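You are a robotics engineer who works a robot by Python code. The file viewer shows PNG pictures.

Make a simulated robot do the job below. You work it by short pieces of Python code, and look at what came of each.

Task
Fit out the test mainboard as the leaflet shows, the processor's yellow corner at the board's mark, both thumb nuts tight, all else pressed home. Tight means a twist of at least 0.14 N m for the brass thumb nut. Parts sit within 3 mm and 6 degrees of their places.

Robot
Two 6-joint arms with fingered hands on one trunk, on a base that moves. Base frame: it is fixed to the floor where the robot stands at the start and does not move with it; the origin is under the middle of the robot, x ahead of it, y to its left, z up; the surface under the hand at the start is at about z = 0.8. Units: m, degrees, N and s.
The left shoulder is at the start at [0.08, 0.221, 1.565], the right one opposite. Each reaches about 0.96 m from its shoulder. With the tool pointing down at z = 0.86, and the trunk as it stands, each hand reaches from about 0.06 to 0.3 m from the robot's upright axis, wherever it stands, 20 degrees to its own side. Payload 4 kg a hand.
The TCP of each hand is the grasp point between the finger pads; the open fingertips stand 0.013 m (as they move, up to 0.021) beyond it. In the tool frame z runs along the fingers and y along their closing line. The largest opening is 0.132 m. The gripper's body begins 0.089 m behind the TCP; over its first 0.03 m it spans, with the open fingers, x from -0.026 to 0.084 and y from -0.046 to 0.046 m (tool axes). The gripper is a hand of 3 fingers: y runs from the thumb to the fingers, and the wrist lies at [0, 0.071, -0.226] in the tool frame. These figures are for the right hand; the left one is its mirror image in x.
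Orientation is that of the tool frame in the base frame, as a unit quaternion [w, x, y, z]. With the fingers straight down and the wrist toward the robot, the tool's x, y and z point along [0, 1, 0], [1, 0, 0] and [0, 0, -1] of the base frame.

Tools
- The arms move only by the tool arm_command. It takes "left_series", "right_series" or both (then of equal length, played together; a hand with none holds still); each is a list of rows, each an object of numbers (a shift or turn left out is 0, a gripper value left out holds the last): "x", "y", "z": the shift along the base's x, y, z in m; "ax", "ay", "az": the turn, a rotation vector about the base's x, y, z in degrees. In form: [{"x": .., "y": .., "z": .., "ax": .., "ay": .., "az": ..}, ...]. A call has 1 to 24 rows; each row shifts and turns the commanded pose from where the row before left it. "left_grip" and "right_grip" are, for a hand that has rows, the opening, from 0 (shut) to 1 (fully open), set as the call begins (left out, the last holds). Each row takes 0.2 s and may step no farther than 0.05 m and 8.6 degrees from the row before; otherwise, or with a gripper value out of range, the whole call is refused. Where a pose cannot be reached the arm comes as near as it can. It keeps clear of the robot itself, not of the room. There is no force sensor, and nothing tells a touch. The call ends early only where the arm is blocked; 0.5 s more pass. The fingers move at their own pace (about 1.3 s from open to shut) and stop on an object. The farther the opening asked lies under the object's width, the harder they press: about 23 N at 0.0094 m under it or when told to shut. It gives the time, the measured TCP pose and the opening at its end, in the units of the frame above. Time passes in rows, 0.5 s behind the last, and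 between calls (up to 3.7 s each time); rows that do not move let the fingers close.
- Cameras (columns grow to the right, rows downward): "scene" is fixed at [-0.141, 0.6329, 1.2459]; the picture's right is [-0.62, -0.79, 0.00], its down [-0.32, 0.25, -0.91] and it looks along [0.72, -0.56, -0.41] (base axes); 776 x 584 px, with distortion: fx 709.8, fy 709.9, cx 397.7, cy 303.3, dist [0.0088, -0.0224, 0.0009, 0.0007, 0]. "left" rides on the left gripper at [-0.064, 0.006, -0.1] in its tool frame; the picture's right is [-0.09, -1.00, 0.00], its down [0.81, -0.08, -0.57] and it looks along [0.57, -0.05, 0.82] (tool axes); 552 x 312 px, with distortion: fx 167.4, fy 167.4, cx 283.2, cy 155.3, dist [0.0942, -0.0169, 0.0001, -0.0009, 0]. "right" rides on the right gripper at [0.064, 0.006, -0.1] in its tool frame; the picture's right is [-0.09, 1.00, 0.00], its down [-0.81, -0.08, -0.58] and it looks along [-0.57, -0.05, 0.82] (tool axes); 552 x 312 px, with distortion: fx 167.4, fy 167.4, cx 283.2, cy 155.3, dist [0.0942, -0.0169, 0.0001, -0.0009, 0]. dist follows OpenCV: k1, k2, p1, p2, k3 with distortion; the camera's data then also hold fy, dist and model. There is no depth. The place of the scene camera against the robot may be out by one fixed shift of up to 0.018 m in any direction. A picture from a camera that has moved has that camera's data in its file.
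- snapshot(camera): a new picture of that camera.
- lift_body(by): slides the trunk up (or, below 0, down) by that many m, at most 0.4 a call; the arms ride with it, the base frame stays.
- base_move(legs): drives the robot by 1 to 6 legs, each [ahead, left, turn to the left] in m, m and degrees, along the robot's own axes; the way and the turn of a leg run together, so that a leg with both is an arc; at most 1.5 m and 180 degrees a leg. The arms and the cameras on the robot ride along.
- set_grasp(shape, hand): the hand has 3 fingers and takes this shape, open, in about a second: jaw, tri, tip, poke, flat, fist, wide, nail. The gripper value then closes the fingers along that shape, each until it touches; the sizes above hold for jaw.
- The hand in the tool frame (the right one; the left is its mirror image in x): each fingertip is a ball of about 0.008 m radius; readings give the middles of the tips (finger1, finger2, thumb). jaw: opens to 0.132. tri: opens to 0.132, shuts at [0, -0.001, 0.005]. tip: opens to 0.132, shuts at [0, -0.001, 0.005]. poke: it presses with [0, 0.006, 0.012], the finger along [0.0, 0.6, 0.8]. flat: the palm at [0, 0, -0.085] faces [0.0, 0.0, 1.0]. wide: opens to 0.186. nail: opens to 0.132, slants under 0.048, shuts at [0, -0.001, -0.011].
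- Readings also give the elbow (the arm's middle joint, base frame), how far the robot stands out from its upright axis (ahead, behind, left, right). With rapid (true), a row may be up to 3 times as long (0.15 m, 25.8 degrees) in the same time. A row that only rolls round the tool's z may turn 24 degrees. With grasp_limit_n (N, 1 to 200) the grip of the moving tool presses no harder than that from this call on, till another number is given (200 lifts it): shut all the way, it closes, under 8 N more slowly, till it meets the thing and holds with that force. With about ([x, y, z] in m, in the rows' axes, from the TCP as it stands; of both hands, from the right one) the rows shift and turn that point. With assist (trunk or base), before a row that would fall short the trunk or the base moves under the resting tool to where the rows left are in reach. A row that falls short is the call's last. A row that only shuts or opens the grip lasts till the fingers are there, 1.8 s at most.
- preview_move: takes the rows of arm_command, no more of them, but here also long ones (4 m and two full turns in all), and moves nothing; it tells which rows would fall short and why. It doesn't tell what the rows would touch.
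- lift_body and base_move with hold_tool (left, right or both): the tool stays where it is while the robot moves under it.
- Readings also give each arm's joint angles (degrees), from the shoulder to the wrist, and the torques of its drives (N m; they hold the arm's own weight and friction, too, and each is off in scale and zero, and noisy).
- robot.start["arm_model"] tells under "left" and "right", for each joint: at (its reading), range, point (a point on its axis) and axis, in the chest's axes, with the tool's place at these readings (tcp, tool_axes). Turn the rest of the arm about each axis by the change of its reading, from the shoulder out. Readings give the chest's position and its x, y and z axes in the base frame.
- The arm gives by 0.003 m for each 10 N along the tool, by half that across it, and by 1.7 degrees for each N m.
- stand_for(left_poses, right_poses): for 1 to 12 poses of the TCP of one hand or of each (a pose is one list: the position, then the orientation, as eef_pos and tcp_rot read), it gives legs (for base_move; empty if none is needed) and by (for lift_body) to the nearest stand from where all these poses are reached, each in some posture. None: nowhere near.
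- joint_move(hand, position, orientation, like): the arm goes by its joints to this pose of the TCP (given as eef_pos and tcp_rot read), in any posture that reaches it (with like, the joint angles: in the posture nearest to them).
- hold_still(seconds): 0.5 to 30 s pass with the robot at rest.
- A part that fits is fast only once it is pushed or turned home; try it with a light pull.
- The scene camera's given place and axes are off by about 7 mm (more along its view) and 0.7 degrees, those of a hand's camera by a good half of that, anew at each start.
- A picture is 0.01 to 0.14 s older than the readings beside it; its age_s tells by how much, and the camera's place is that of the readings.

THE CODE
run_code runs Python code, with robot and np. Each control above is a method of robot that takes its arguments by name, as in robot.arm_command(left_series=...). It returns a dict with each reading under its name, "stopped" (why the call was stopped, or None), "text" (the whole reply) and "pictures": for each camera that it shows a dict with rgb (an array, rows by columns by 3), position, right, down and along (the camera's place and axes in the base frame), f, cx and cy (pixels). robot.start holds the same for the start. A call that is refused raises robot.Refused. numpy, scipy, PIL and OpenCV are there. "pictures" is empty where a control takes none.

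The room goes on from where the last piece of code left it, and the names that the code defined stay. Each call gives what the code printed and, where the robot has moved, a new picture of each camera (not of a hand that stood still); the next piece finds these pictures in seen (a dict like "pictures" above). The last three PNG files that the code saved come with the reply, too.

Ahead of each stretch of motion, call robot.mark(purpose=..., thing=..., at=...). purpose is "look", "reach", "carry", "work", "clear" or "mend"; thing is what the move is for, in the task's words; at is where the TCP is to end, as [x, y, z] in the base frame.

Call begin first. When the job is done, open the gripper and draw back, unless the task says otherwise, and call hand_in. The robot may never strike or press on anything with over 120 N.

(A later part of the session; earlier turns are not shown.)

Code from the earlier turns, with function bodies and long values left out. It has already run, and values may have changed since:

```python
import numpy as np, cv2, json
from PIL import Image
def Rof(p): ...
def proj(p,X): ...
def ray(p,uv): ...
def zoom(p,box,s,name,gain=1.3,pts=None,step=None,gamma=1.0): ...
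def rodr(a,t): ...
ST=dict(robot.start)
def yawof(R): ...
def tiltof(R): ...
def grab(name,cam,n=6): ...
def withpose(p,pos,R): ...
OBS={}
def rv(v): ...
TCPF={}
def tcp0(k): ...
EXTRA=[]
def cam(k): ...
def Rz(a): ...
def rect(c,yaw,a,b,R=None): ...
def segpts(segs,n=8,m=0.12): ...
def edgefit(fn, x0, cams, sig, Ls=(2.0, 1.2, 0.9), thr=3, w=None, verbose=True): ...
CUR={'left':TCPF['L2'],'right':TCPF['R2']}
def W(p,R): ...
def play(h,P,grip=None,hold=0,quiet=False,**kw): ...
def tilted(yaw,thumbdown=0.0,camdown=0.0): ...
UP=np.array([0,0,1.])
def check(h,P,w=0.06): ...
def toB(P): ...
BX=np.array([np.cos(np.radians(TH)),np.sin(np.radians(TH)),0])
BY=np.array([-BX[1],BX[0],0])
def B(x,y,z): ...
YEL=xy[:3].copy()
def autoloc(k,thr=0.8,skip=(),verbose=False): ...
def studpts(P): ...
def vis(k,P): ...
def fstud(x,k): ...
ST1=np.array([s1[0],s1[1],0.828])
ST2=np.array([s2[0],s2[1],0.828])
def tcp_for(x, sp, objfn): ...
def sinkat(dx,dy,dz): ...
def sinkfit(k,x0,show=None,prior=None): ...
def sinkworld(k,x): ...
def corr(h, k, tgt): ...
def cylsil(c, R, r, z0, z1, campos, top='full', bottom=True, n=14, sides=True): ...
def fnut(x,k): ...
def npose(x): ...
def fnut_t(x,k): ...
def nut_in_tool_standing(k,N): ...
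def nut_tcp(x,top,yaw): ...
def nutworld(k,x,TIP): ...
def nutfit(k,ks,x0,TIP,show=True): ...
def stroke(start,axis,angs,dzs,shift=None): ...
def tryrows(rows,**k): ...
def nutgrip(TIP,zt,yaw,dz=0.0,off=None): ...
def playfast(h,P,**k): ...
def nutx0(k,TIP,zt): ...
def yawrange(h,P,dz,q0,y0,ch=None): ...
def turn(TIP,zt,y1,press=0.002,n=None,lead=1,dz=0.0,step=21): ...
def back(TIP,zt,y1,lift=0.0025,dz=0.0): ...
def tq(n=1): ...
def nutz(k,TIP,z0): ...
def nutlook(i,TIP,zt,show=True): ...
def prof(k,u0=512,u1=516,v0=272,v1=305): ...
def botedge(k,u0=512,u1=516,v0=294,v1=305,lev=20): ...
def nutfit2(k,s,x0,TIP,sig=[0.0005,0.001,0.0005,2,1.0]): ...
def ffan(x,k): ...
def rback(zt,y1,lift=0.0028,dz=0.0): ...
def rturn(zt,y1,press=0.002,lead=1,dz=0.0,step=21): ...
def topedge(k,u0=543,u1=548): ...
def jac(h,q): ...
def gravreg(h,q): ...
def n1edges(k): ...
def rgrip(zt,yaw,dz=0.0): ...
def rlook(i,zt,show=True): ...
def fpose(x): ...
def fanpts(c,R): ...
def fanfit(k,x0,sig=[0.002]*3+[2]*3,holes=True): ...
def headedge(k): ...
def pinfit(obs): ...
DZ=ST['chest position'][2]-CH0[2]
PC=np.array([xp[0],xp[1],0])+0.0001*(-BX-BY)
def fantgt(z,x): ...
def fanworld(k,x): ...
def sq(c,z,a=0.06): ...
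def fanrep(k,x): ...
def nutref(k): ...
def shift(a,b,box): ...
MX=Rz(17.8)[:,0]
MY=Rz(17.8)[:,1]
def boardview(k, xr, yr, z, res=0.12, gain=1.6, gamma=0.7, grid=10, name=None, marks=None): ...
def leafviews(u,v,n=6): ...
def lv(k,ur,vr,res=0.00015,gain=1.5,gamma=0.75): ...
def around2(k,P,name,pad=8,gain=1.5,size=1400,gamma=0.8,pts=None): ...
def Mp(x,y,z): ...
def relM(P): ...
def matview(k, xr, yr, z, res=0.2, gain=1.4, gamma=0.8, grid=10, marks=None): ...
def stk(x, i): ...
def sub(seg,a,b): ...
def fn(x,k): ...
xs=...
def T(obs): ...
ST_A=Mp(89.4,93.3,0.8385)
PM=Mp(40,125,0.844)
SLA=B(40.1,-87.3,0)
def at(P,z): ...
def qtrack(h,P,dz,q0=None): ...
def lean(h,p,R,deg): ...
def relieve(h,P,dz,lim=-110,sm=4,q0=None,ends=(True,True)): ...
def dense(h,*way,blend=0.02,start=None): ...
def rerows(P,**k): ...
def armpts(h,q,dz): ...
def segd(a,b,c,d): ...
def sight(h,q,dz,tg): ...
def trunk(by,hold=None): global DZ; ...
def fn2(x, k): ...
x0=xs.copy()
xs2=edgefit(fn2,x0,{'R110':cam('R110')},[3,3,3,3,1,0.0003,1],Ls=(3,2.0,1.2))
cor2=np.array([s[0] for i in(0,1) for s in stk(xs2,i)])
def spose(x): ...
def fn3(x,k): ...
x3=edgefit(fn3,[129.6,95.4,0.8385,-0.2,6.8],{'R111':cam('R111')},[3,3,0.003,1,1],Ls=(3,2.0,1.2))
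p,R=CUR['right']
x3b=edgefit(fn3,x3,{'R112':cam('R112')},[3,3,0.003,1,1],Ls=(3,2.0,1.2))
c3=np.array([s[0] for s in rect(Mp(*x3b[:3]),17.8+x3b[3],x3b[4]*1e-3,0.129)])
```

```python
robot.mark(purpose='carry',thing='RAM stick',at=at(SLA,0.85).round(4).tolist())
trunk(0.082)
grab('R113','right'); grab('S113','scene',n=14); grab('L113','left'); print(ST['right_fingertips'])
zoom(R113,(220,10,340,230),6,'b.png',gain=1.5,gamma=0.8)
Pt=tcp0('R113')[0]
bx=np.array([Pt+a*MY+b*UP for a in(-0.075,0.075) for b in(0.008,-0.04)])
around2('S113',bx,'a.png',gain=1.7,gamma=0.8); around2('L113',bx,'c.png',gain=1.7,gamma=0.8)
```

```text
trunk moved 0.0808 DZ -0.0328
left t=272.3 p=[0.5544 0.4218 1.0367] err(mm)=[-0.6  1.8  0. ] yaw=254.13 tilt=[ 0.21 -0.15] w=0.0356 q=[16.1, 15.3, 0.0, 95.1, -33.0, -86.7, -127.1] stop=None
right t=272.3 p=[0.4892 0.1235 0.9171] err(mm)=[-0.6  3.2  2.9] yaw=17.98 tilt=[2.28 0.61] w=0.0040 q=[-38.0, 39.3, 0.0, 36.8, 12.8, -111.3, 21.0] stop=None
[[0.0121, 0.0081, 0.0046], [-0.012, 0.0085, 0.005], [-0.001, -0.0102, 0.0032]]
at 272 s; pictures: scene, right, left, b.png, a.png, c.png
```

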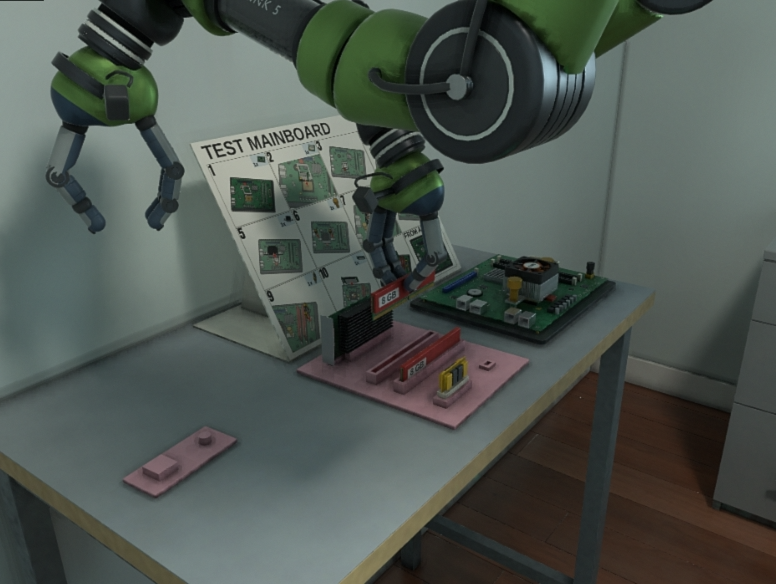

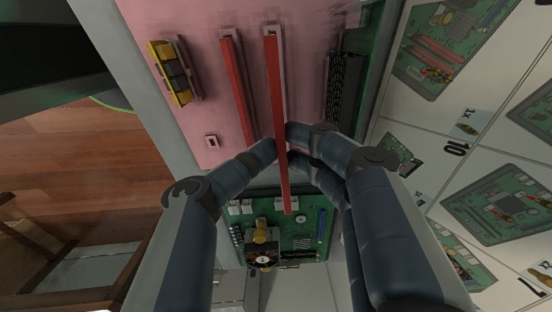

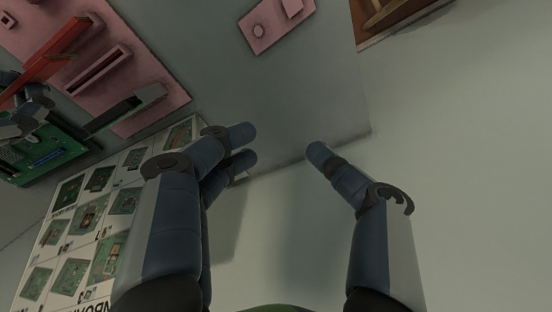

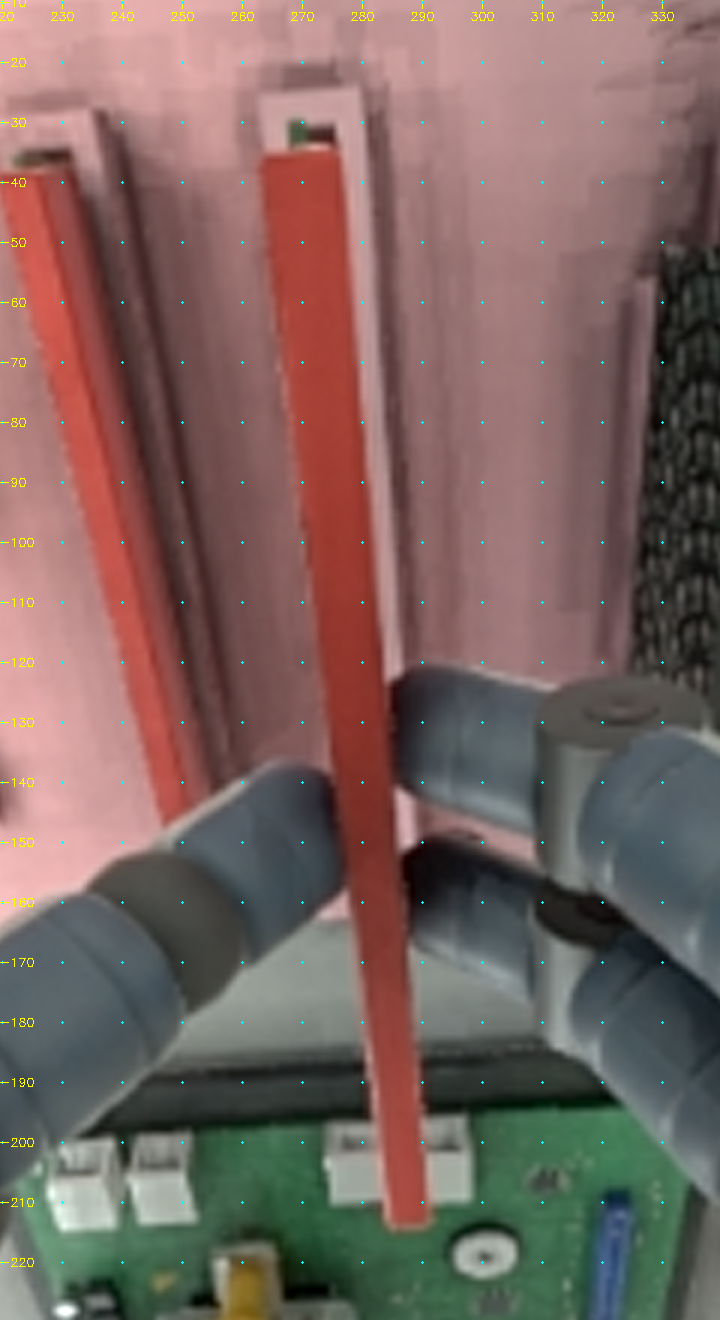

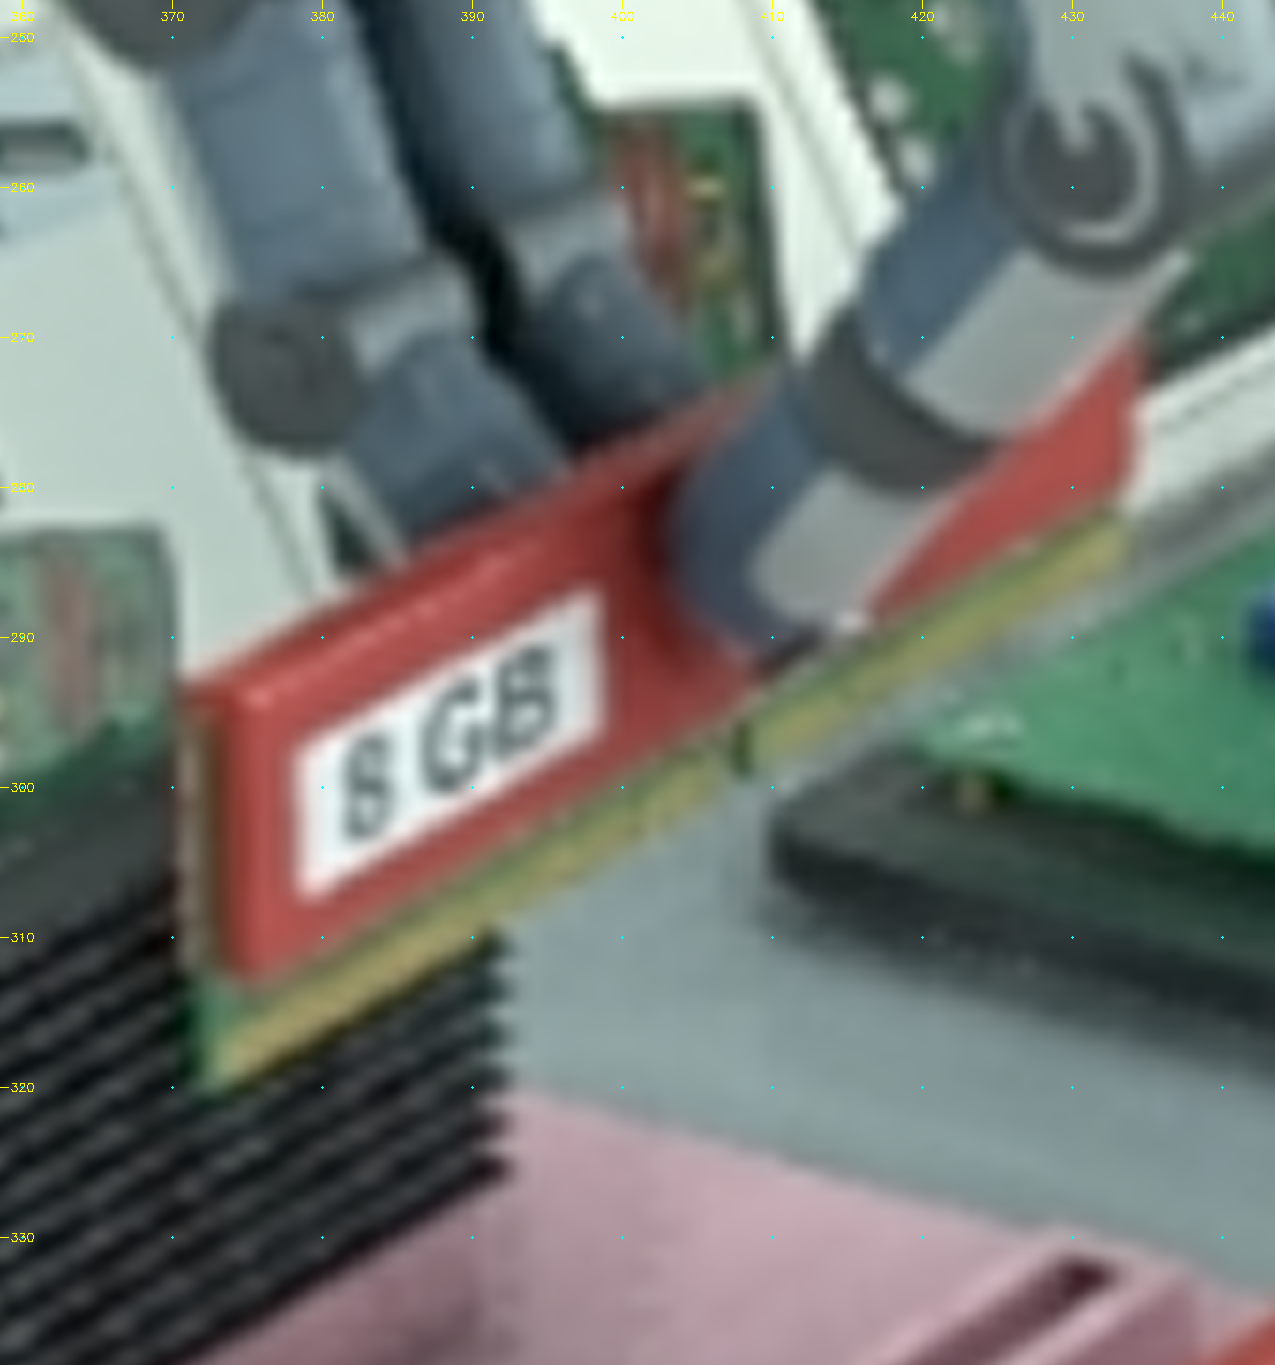

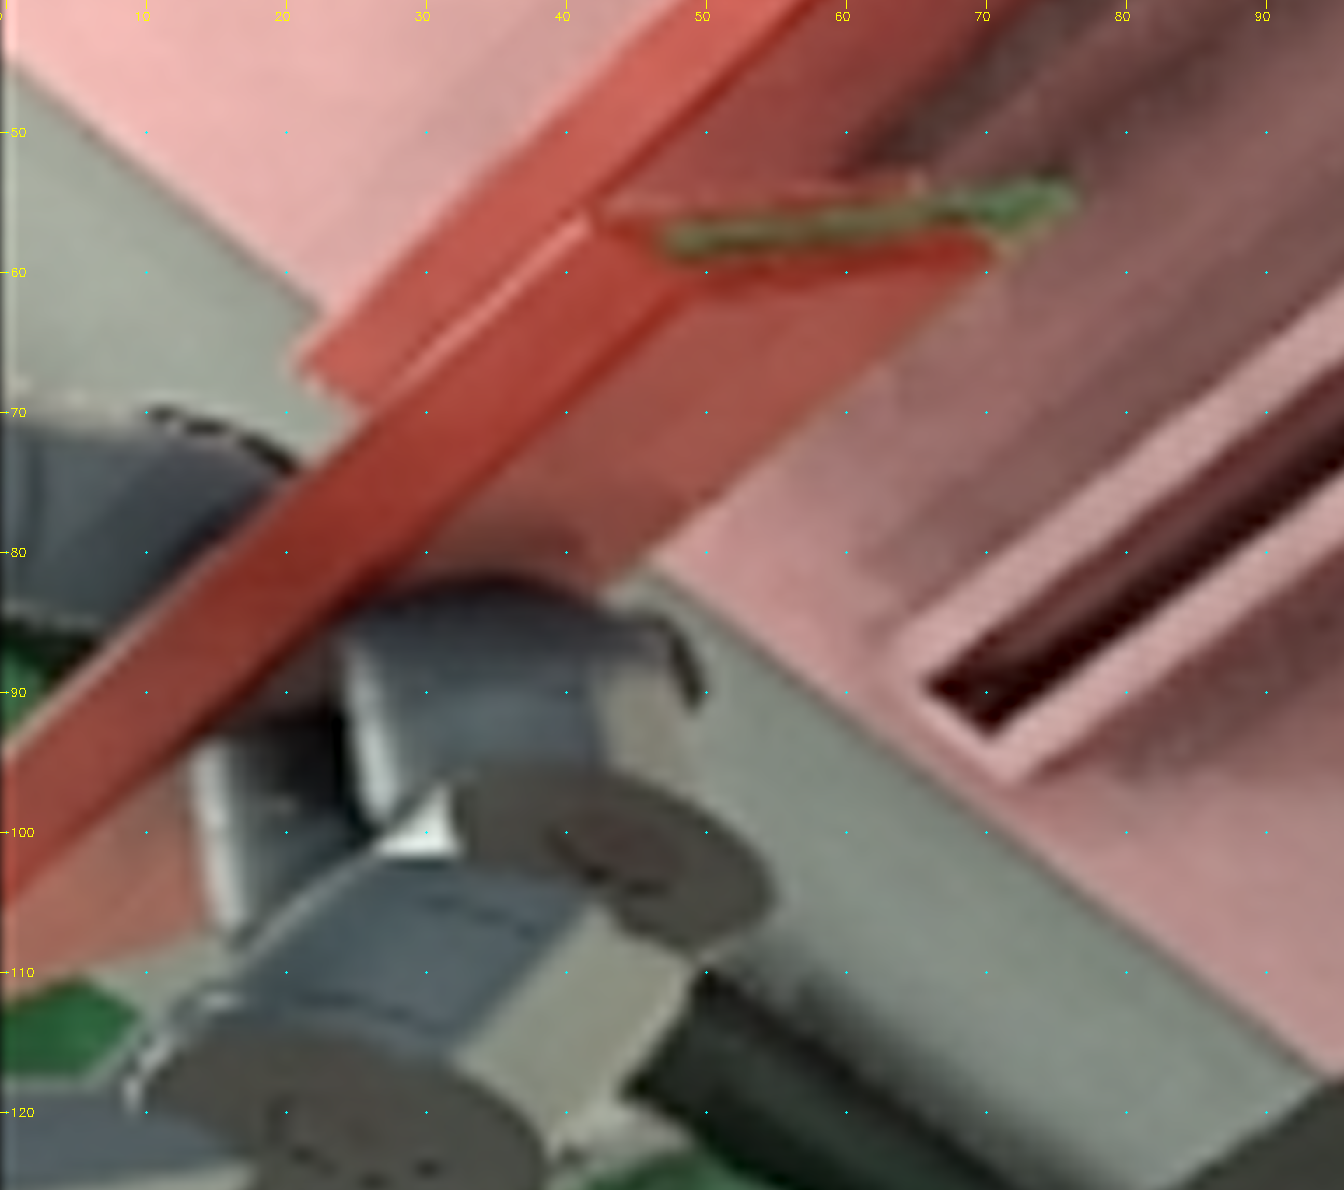

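```python
def S3(x,pts):  # stick mm -> tool
    c,R=spose(x); return c+np.atleast_2d(pts)*1e-3@R.T
def toW(k,P): p,R=TCPF[k] if k in TCPF else tcp0(k); return p+P@R.T
def shifted(k,d):
    c=cam(k); return withpose(c,c['position']+d,Rof(c))
def seg3(x,a,b,k=None):
    P=S3(x,[a,b]); 
    if k: P=toW(k,P)
    return (P[0],P[1])
def fnj(x,k):
    T2,L2,Hr,H=x[6]/2,64.5,x[7],x[8]; PL=66.7
    if k=='R113':
        long=[((-T2,L2,-0.3),(-T2,22,-0.3)),((T2,L2,-0.3),(T2,30,-0.3)),((-T2,-L2,-0.3),(-T2,-25,-0.3)),((T2,-L2,-0.3),(T2,-28,-0.3))]; short=[((-T2,L2,0),(T2,L2,0)),((-T2,-L2,0),(T2,-L2,0))]; d=np.zeros(3)
    if k=='L113':
        long=[((T2,L2,-Hr),(T2,28,-Hr)),((-T2,45,-0.3),(-T2,-10,-0.3)),((T2,L2,-0.3),(T2,25,-0.3))]; short=[((-T2,L2,0),(T2,L2,0)),((0.8,PL,-3),(0.8,PL,-Hr+2)),((-0.8,PL,-3),(-0.8,PL,-H+1))]; d=x[9]*cam(k)['right']+x[10]*cam(k)['down']
    if k=='S113':
        long=[((T2,L2,-0.3),(T2,22,-0.3)),((-0.8,62,-H),(-0.8,30,-H)),((-0.8,22,-H),(-0.8,0,-H)),((-T2,62,-Hr),(-T2,0,-Hr)),((-T2,-25,-Hr),(-T2,-62,-Hr))]; short=[((0.8,PL,-2),(0.8,PL,-Hr)),((-T2,-L2,-12),(-T2,-L2,-Hr))]; d=x[11]*cam(k)['right']+x[12]*cam(k)['down']
    P,T_=segpts([seg3(x,a,b,'R113') for a,b in long],n=10,m=0.06); P2,T2_=segpts([seg3(x,a,b,'R113') for a,b in short],n=7,m=0.2)
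    return np.vstack([P,P2])+d,np.vstack([T_,T2_])
xj=np.array([-0.0007,-0.001,-0.0033,2.3,0,-0.4,6.6,28,34,0,0,0,0])
def show(fn,x,k,name,**kw):
    P=fn(x,k)[0]; around2(k,P,name,pts=P,**kw)
show(fnj,xj,'L113','a.png'); show(fnj,xj,'S113','b.png'); show(fnj,xj,'R113','c.png',size=1100)
```

```text
at 272 s; pictures: a.png, b.png, c.png
```

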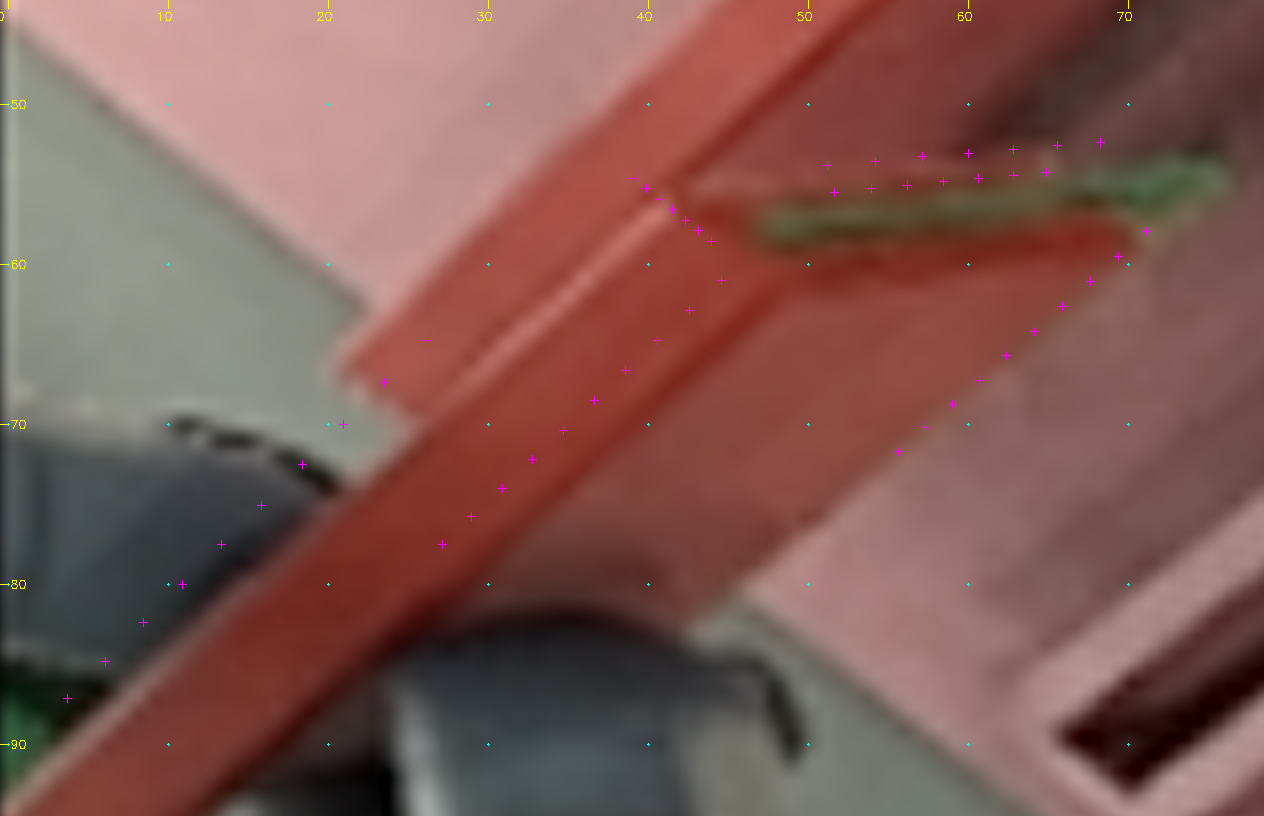

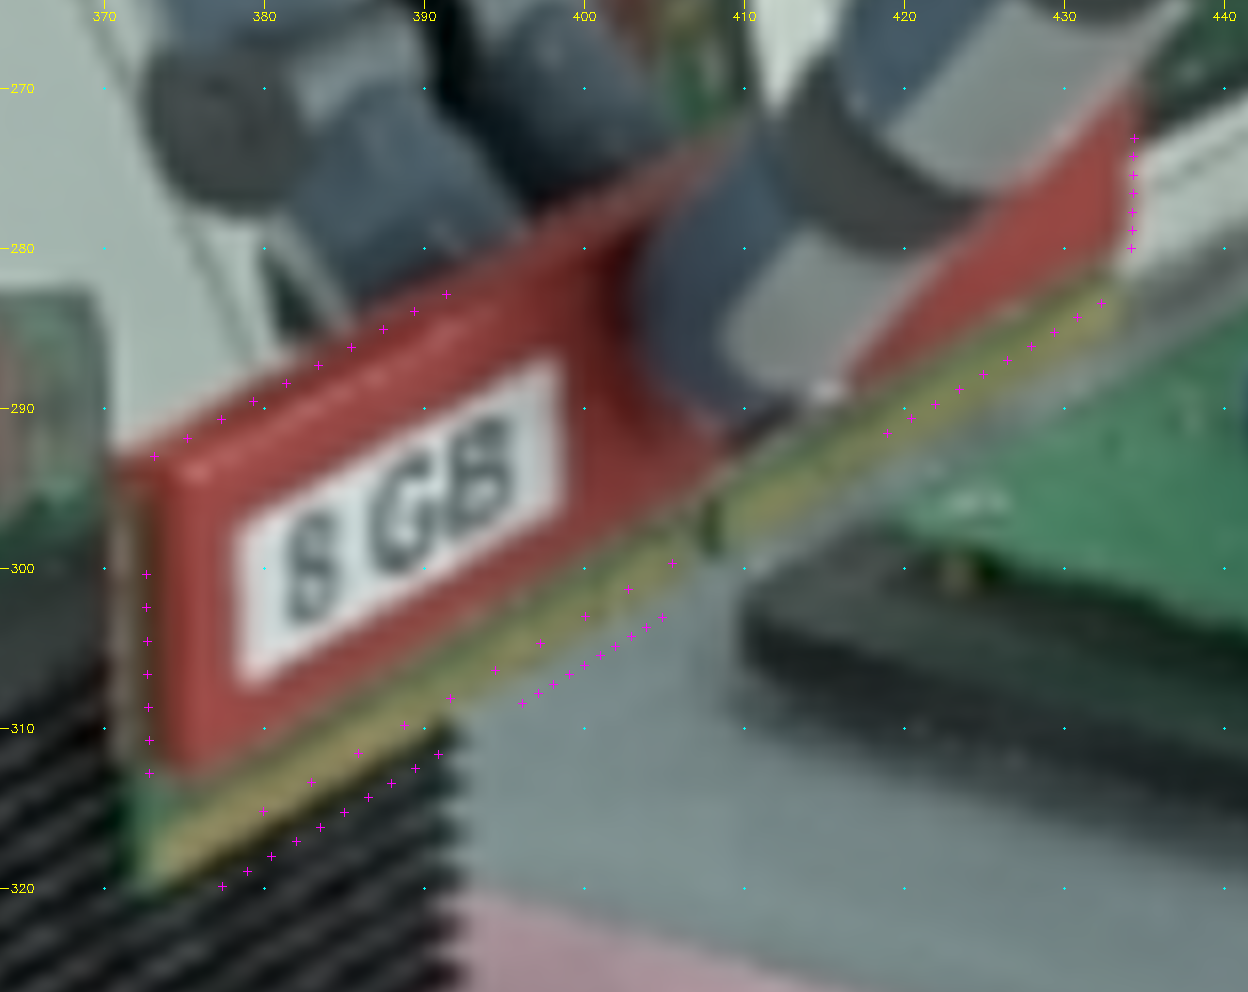

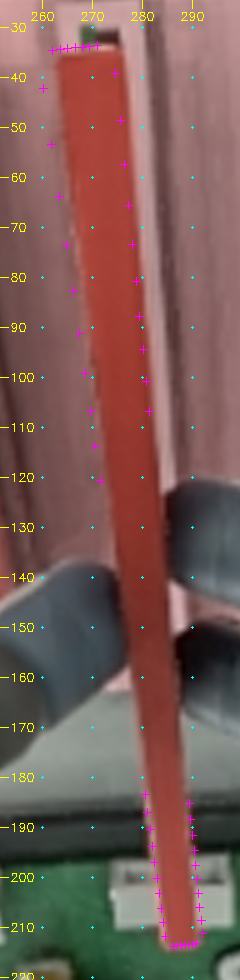

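```python
xj=np.array([-0.0007,-0.0007,-0.0033,2.3,0,0.4,6.6,24.5,31.3,0.0012,0.0016,-0.001,0])
xj=edgefit(fnj,xj,{k:cam(k) for k in('R113','L113','S113')},[0.002,0.002,0.002,3,2,2,0.5,2,2,0.003,0.003,0.003,0.003],Ls=(1.6,1.2,1.0))
show(fnj,xj,'L113','a.png'); show(fnj,xj,'S113','b.png')
p,R=tcp0('R113'); c,F=spose(xj); Fw=R@F; print('stick up in world: along MX %.2f deg, along MY %.2f deg'%(np.degrees(Fw[:,2]@MX),np.degrees(Fw[:,2]@MY)))
cs=shifted('S113',-(xj[11]*cam('S113')['right']+xj[12]*cam('S113')['down']))
O=p+R@c-0.0008*Fw[:,0]
for uv in((408,297.5),(372.3,320.3),(434,283.7)):
    d=ray(cs,uv)[0]; X=cs['position']+d*((O-cs['position'])@Fw[:,0])/(d@Fw[:,0]); print(((X-O)@Fw*1e3).round(1))
```

```text
fit [-0.0007, -0.00078, -0.00387, 3.39501, -0.41309, 0.60884, 6.22005, 24.18984, 32.67068, 0.00231, 0.00075, -0.00146, 0.00023] sd [5e-05, 4e-05, 0.00018, 0.2329, 0.12134, 0.04607, 0.05903, 0.19031, 0.16881, 0.00029, 0.00013, 0.00016, 0.00028] rms px 0.30 {'R113': '54/54', 'L113': '51/51', 'S113': '64/64'}
stick up in world: along MX 1.02 deg, along MY 0.60 deg
[ -0.   -7.5 -30. ]
[ -0.   66.9 -32. ]
[  0.  -68.2 -32.2]
at 272 s; pictures: a.png, b.png
```

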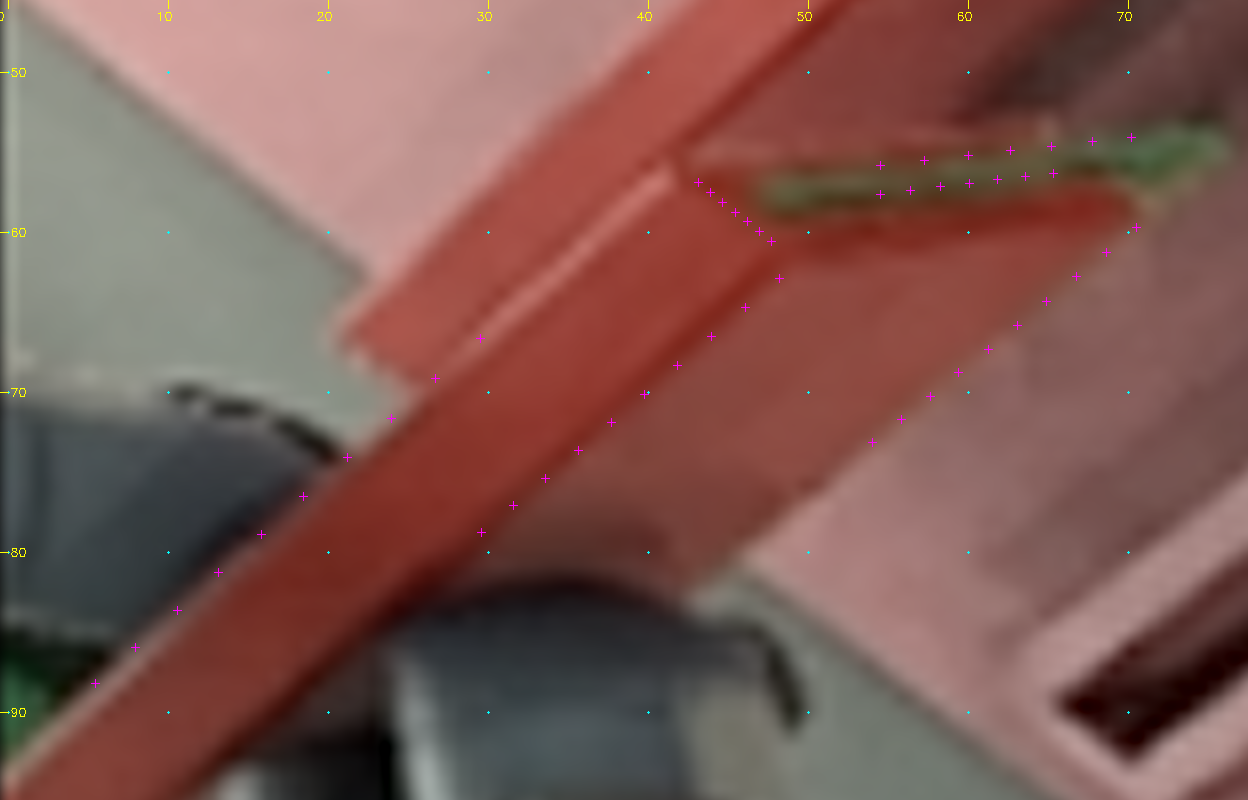

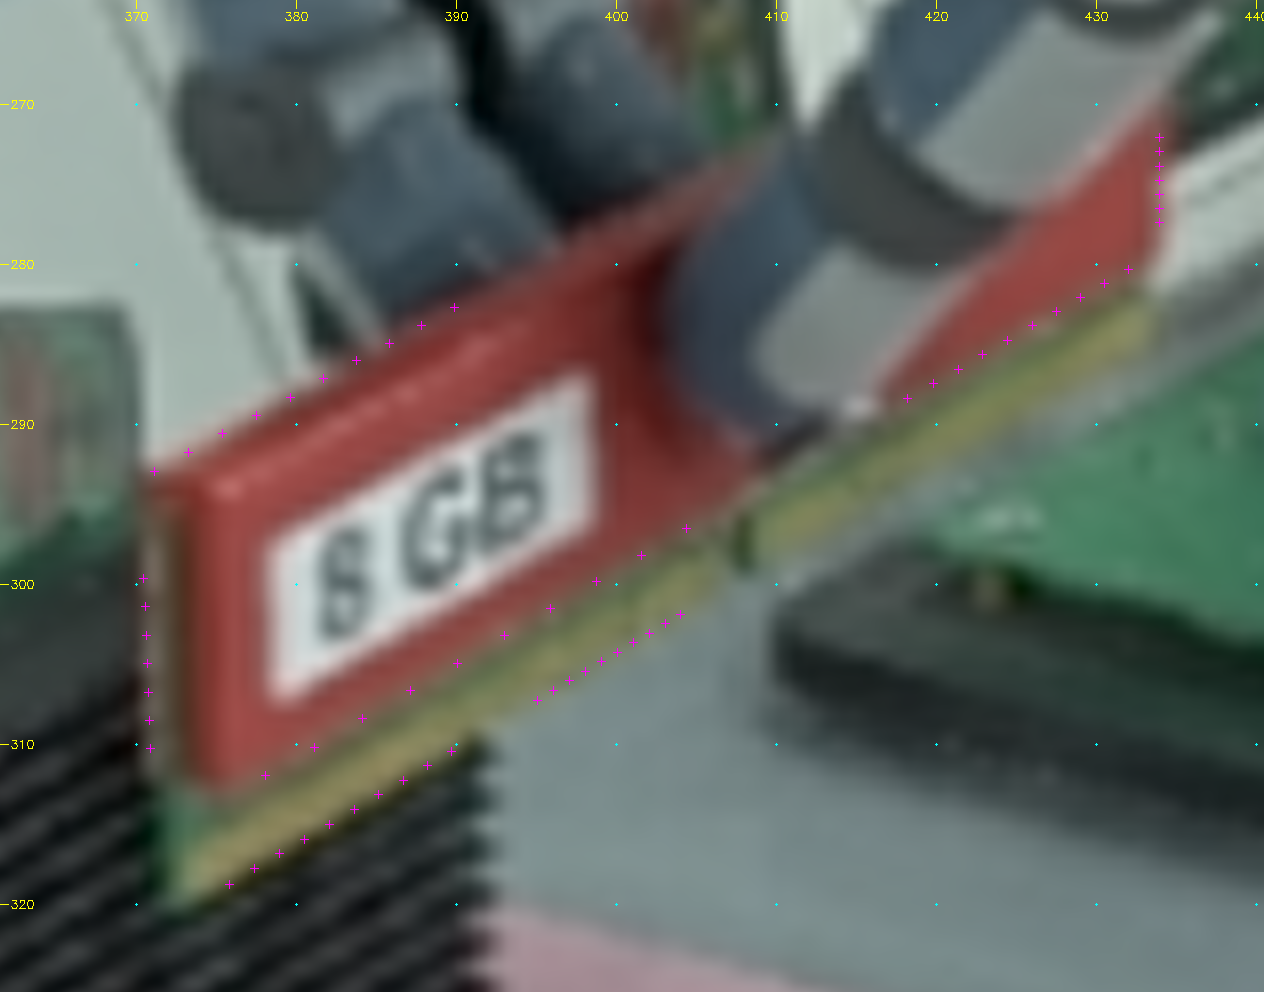

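```python
xs113=xj[:6].copy(); xs113[3]=3.3; HS=32.3
FS=np.array([BY,-BX,UP]).T
def sticktgt(P,ztop,x,roll=0):
    F=rodr(BX,np.radians(roll))@FS  # roll>0: top leans to the right (-BY)
    return tcp_for(x,(at(P,ztop-HS*1e-3)+F[:,2]*HS*1e-3,F),spose)
def obstacles():
    O=[(Mp(192,97,0),17.6,(0.016,0.148),0.876),(at(PC,0),15.3,(0.06,0.06),0.87),(at(ST1,0),0,(0.02,0.02),0.864),(at(ST2,0),0,(0.02,0.02),0.864),(at(PM,0),17.6,(0.016,0.056),0.846),(at(ST_A,0),17.6,(0.007,0.134),0.839),(at(YEL,0),0,(0.014,0.014),0.844)]
    return O+EXTRA
EXTRA=[]
def clear3(Pts):
    m=9
    for c,yaw,(a,b),top in obstacles():
        L=(Pts-c)@Rz(yaw); dx=np.maximum(0,np.abs(L[:,0])-a/2); dy=np.maximum(0,np.abs(L[:,1])-b/2); dz=np.maximum(0,Pts[:,2]-top)
        m=min(m,np.sqrt(dx**2+dy**2+dz**2).min())
    return m
def stickclear(P,x):
    L=S3(x,[(0,y,-HS) for y in np.linspace(-67,67,28)]); return [round(clear3(p+L@R.T)*1e3) for p,R in P]
tg=sticktgt(SLA,0.866,xs113); print(tg[0],yawof(tg[1]),tiltof(tg[1]))
ROFF=np.array([0.0,0.0,0.002]); hv=(tg[0]-ROFF,tg[1])
D=dense('right',W((0.495,0.085,0.917),tilted(52,2.5)),W((0.53,-0.06,0.917),tilted(88,3)),(hv[0]+[-0.002,0.008,0.05],hv[1]),hv,blend=0.02)
D2,d=relieve('right',D,DZ,lim=-112,sm=8); print(d.round(0))
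PLr=rerows(D2,ramp=2,vs=0.04); Qr=qtrack('right',PLr,DZ); print(Qr[:,5].round(0),Qr[:,3].round(0)); check('right',PLr,0.01); print(stickclear(PLr,xs113))
```

```text
[ 0.5767 -0.2104  0.8622] 106.19760069268172 [-1.3009  3.0587]
[ 0.  2.  3.  4.  6.  8.  9. 10. 11. 11. 12. 12. 12. 13. 13. 13. 13. 13. 13. 13. 13. 13. 13. 13. 13. 13. 13. 13. 13. 13. 13. 13. 12. 12. 12. 12. 11. 11. 10.
 10.  9.  8.  8.  7.  6.  5.  4.  3.  2.  2.  1.  1.  0.  0.  0.  0.  0.  0.  0.  0.  0.  0.  0.  0.  0.  0.  0.  0.  0.  0.  0.  0.  0.  0.  0.  0.  0.  0.
  0.  0.  0.]
[-110. -111. -112. -111. -111. -112. -112. -111. -110. -110. -108. -104. -100.  -95.  -89.  -83.  -79.  -77.] [35. 41. 50. 59. 62. 64. 66. 69. 70. 69. 67. 69. 71. 72. 72. 69. 64. 60.]
rows 17 max [0.037 8.032] leaf (np.float64(0.107), np.float64(0.195))
every row is in reach
[56, 55, 50, 42, 37, 33, 34, 44, 44, 57, 50, 26, 16, 15, 19, 16, 21, 23]
at 272 s; pictures: scene
```

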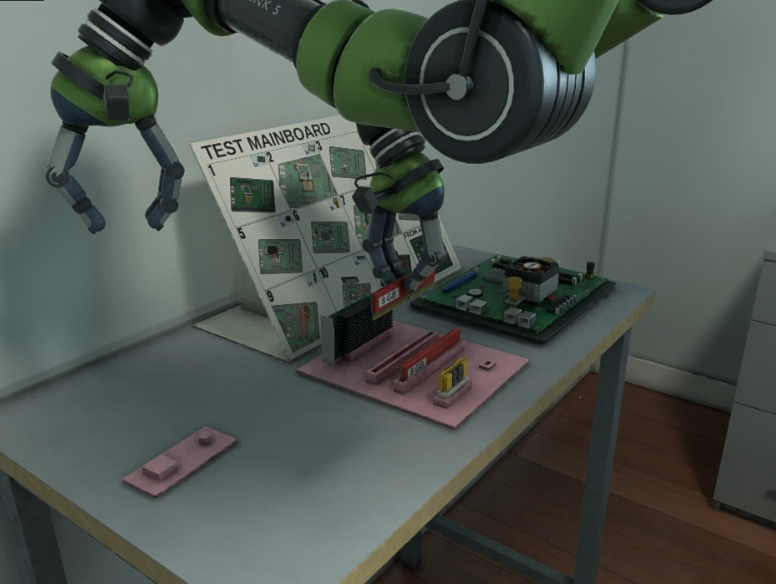

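```python
play('right',PLr)
grab('R114','right',n=8); grab('S114','scene',n=12); grab('L114','left'); print(ST['right_fingertips'])
autoloc('R114',thr=0.7,skip=('yel','hold_c','mark')); print([n for n in OBS if 'R114' in OBS[n]])
zoom(R114,(160,0,400,240),6,'b.png',gain=1.7,gamma=0.75)
bx=np.array([at(SLA,z)+a*BX for a in(-0.08,0.08) for z in(0.87,0.815)])
around2('S114',bx,'a.png',gain=1.7,gamma=0.8)
```

```text
right t=276.7 p=[ 0.5751 -0.2073  0.864 ] err(mm)=[-1.6  3.1  3.8] yaw=106.56 tilt=[-1.3   2.59] w=0.0040 q=[-8.3, 17.9, 0.0, 62.7, -37.7, -77.8, -91.1] stop=None
   > right joints allow a turn about the tool's z of: [90.0, -60.0]
[[0.0121, 0.0081, 0.0046], [-0.012, 0.0085, 0.005], [-0.001, -0.0102, 0.0032]]
R114 tcp [ 0.5761 -0.2076  0.8635] vs reading [ 0.8 -0.2 -0.2] yaw 106.63 [-1.24  2.44] n 5 rms 0.49
['latch_b1', 'screwFR', 'screwFL', 'atxNL', 'smd7']
at 277 s; pictures: scene, right, b.png, a.png
```

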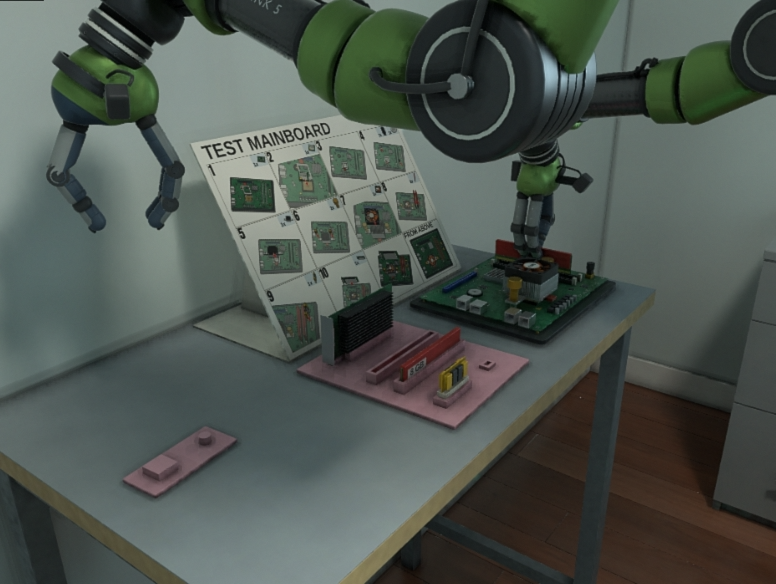

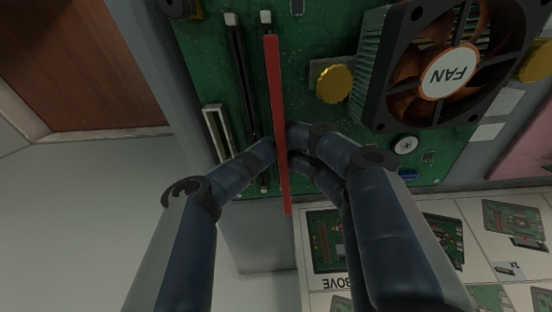

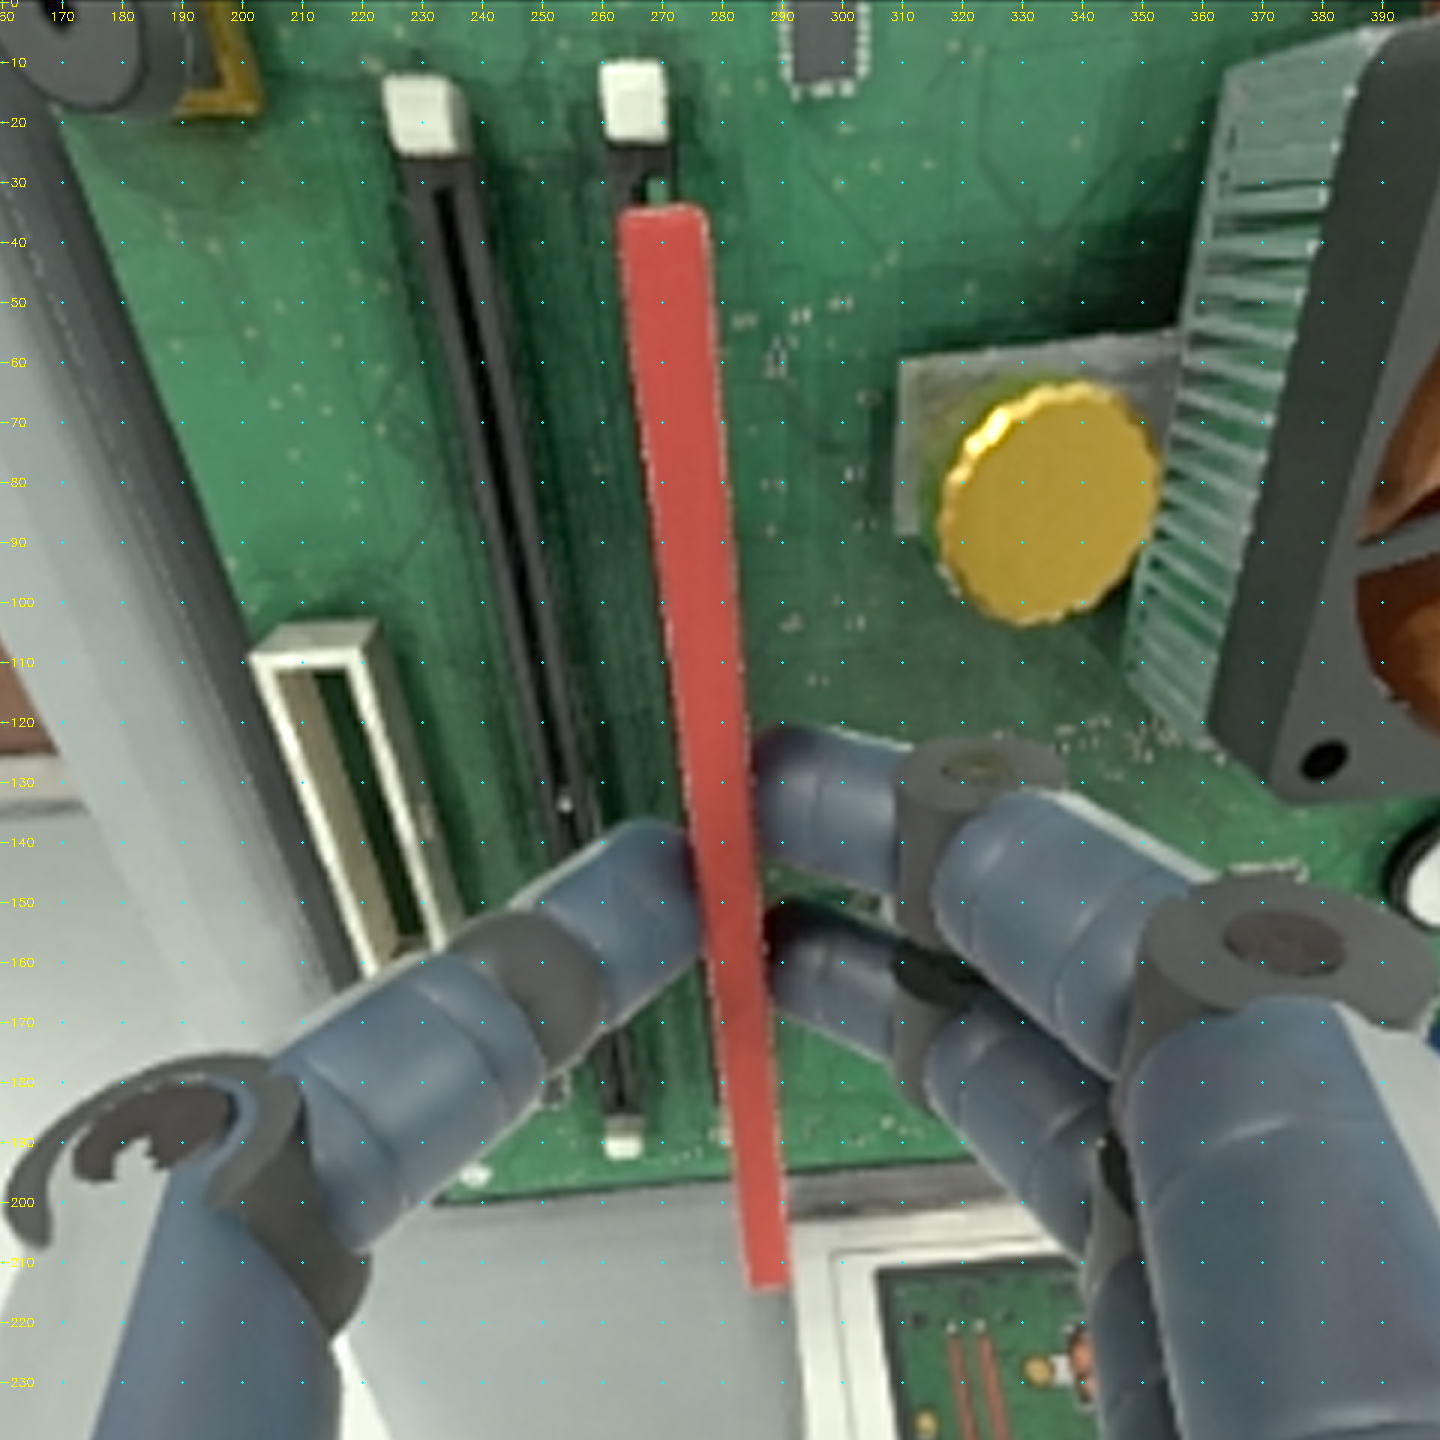

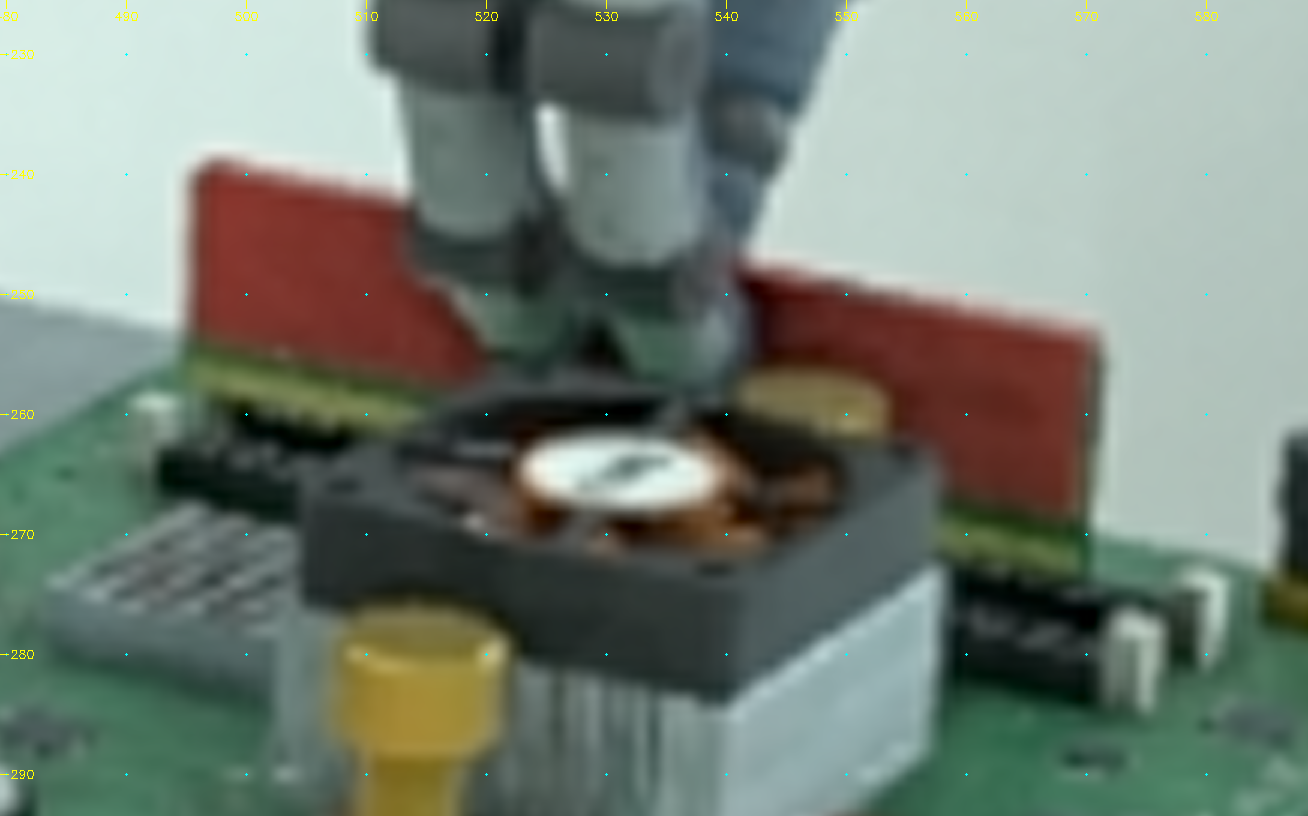

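```python
def Bz(x,y,z): P=B(x,y,0); P[2]=z; return P
GM=dict(ya=-87.3,yb=-108.2,dy=0.0,g=1.15,x0=-27.3,x1=107.6,zs=0.8235,lx0=-32.9,lx1=112.9,lh=2.7,lw=3.2,zl=0.8287,hx=44.65,hy=-136.1,hl=27.45,hw=7.0,ht=2.3,zh=0.8293)
GK=list(GM); GS=dict(ya=1,yb=1,dy=0.3,g=0.3,x0=1,x1=1,zs=0.001,lx0=1,lx1=1,lh=0.5,lw=0.5,zl=0.001,hx=1,hy=1,hl=0.5,hw=0.5,ht=0.5,zh=0.001)
def feats(G):
    sk=np.radians(G['dy'])
    def Q(x,y,z): return Bz(x,y+sk*(x-40),z)
    F={}
    for s,y in(('a',G['ya']),('b',G['yb'])):
        for i,(u,v) in enumerate(((-25,5),(5,41),(49,80),(80,105))):
            for sg,nm in((1,'l'),(-1,'r')): F['g%s%d%s'%(s,i,nm)]=(Q(u,y+sg*G['g'],G['zs']),Q(v,y+sg*G['g'],G['zs']),8)
        for e,xc in((0,G['lx0']),(1,G['lx1'])):
            h,w,z=G['lh'],G['lw'],G['zl']
            F['l%s%dn'%(s,e)]=(Q(xc-h,y-w,z),Q(xc-h,y+w,z),4); F['l%s%df'%(s,e)]=(Q(xc+h,y-w,z),Q(xc+h,y+w,z),4)
            F['l%s%dl'%(s,e)]=(Q(xc-h,y+w,z),Q(xc+h,y+w,z),4); F['l%s%dr'%(s,e)]=(Q(xc-h,y-w,z),Q(xc+h,y-w,z),4)
    for nm,t in(('o',0),('i',G['ht'])):
        l,w,z,x,y=G['hl']-t,G['hw']-t,G['zh'],G['hx'],G['hy']
        F['h%sn'%nm]=(Q(x-l,y-w,z),Q(x-l,y+w,z),5); F['h%sf'%nm]=(Q(x+l,y-w,z),Q(x+l,y+w,z),5)
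        F['h%sl'%nm]=(Q(x-l,y+w,z),Q(x+l*0.6,y+w,z),8); F['h%sr'%nm]=(Q(x-l,y-w,z),Q(x+l*0.6,y-w,z),8)
    return F
def fpts(G,names):
    F=feats(G); L=[segpts([F[n][:2]],n=F[n][2],m=0.2 if F[n][2]<6 else 0.06) for n in names]
    return np.vstack([a for a,b in L]),np.vstack([b for a,b in L])
def sel(*pats):
    import fnmatch
    return [n for n in feats(GM) if any(fnmatch.fnmatch(n,p) for p in pats)]
VIS={'R83':sel('g*','l?0?','l?1[flr]'),'R93':sel('g*','l?0?','l?1[flr]','h*'),'R82':sel('g*','l?0?','l?1[flr]','h*'),'R32':sel('g?[23]?','l?1[flr]','h*'),'R114':sel('gb[01]?','l?0?','lb1[flr]','h?[nlr]')}
def dpose(k,d):  # small change of the camera about its TCP
    p,R=TCPF[k]; A=rv(np.radians(d[3:6])); return p+d[:3],A@R
def undo(k,d,P,T_):  # move the world instead of the camera
    p,R=TCPF[k]; A=rv(np.radians(d[3:6])); return (P-p-d[:3])@A+p,T_@A
ks=list(VIS)
def fnG(x,k):
    G=dict(zip(GK,x[:len(GK)])); i=ks.index(k); d=x[len(GK)+6*i:len(GK)+6*i+6]
    return undo(k,d,*fpts(G,VIS[k]))
xg=edgefit(fnG,[GM[n] for n in GK]+[0]*6*len(ks),{k:cam(k) for k in ks},[GS[n] for n in GK]+([0.0005]*3+[0.12]*3)*len(ks),Ls=(1.5,1.0,0.9),verbose=False)
G1=dict(zip(GK,xg[:len(GK)])); print({k:round(float(v),4) for k,v in G1.items()}); print((xg[len(GK):].reshape(-1,6)*[1e3,1e3,1e3,1,1,1]).round(2))
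P=fnG(xg,'R114')[0]; around2('R114',P,'a.png',pts=P,size=1500)
```

```text
{'ya': -87.145, 'yb': -108.2318, 'dy': -0.1446, 'g': 1.0981, 'x0': -27.3, 'x1': 107.6, 'zs': 0.8241, 'lx0': -32.7801, 'lx1': 112.8634, 'lh': 2.7292, 'lw': 2.9955, 'zl': 0.8287, 'hx': 44.8656, 'hy': -136.2375, 'hl': 27.3875, 'hw': 6.8453, 'ht': 2.0945, 'zh': 0.8293}
[[ 0.27  0.15 -0.03  0.02  0.01 -0.01]
 [-0.11  0.03 -0.27  0.09 -0.12  0.03]
 [-0.02  0.03 -0.17  0.1  -0.09  0.05]
 [ 0.03 -0.2  -0.04 -0.02 -0.07  0.04]
 [-0.23 -0.02  0.5   0.   -0.   -0.  ]]
at 277 s; pictures: a.png
```

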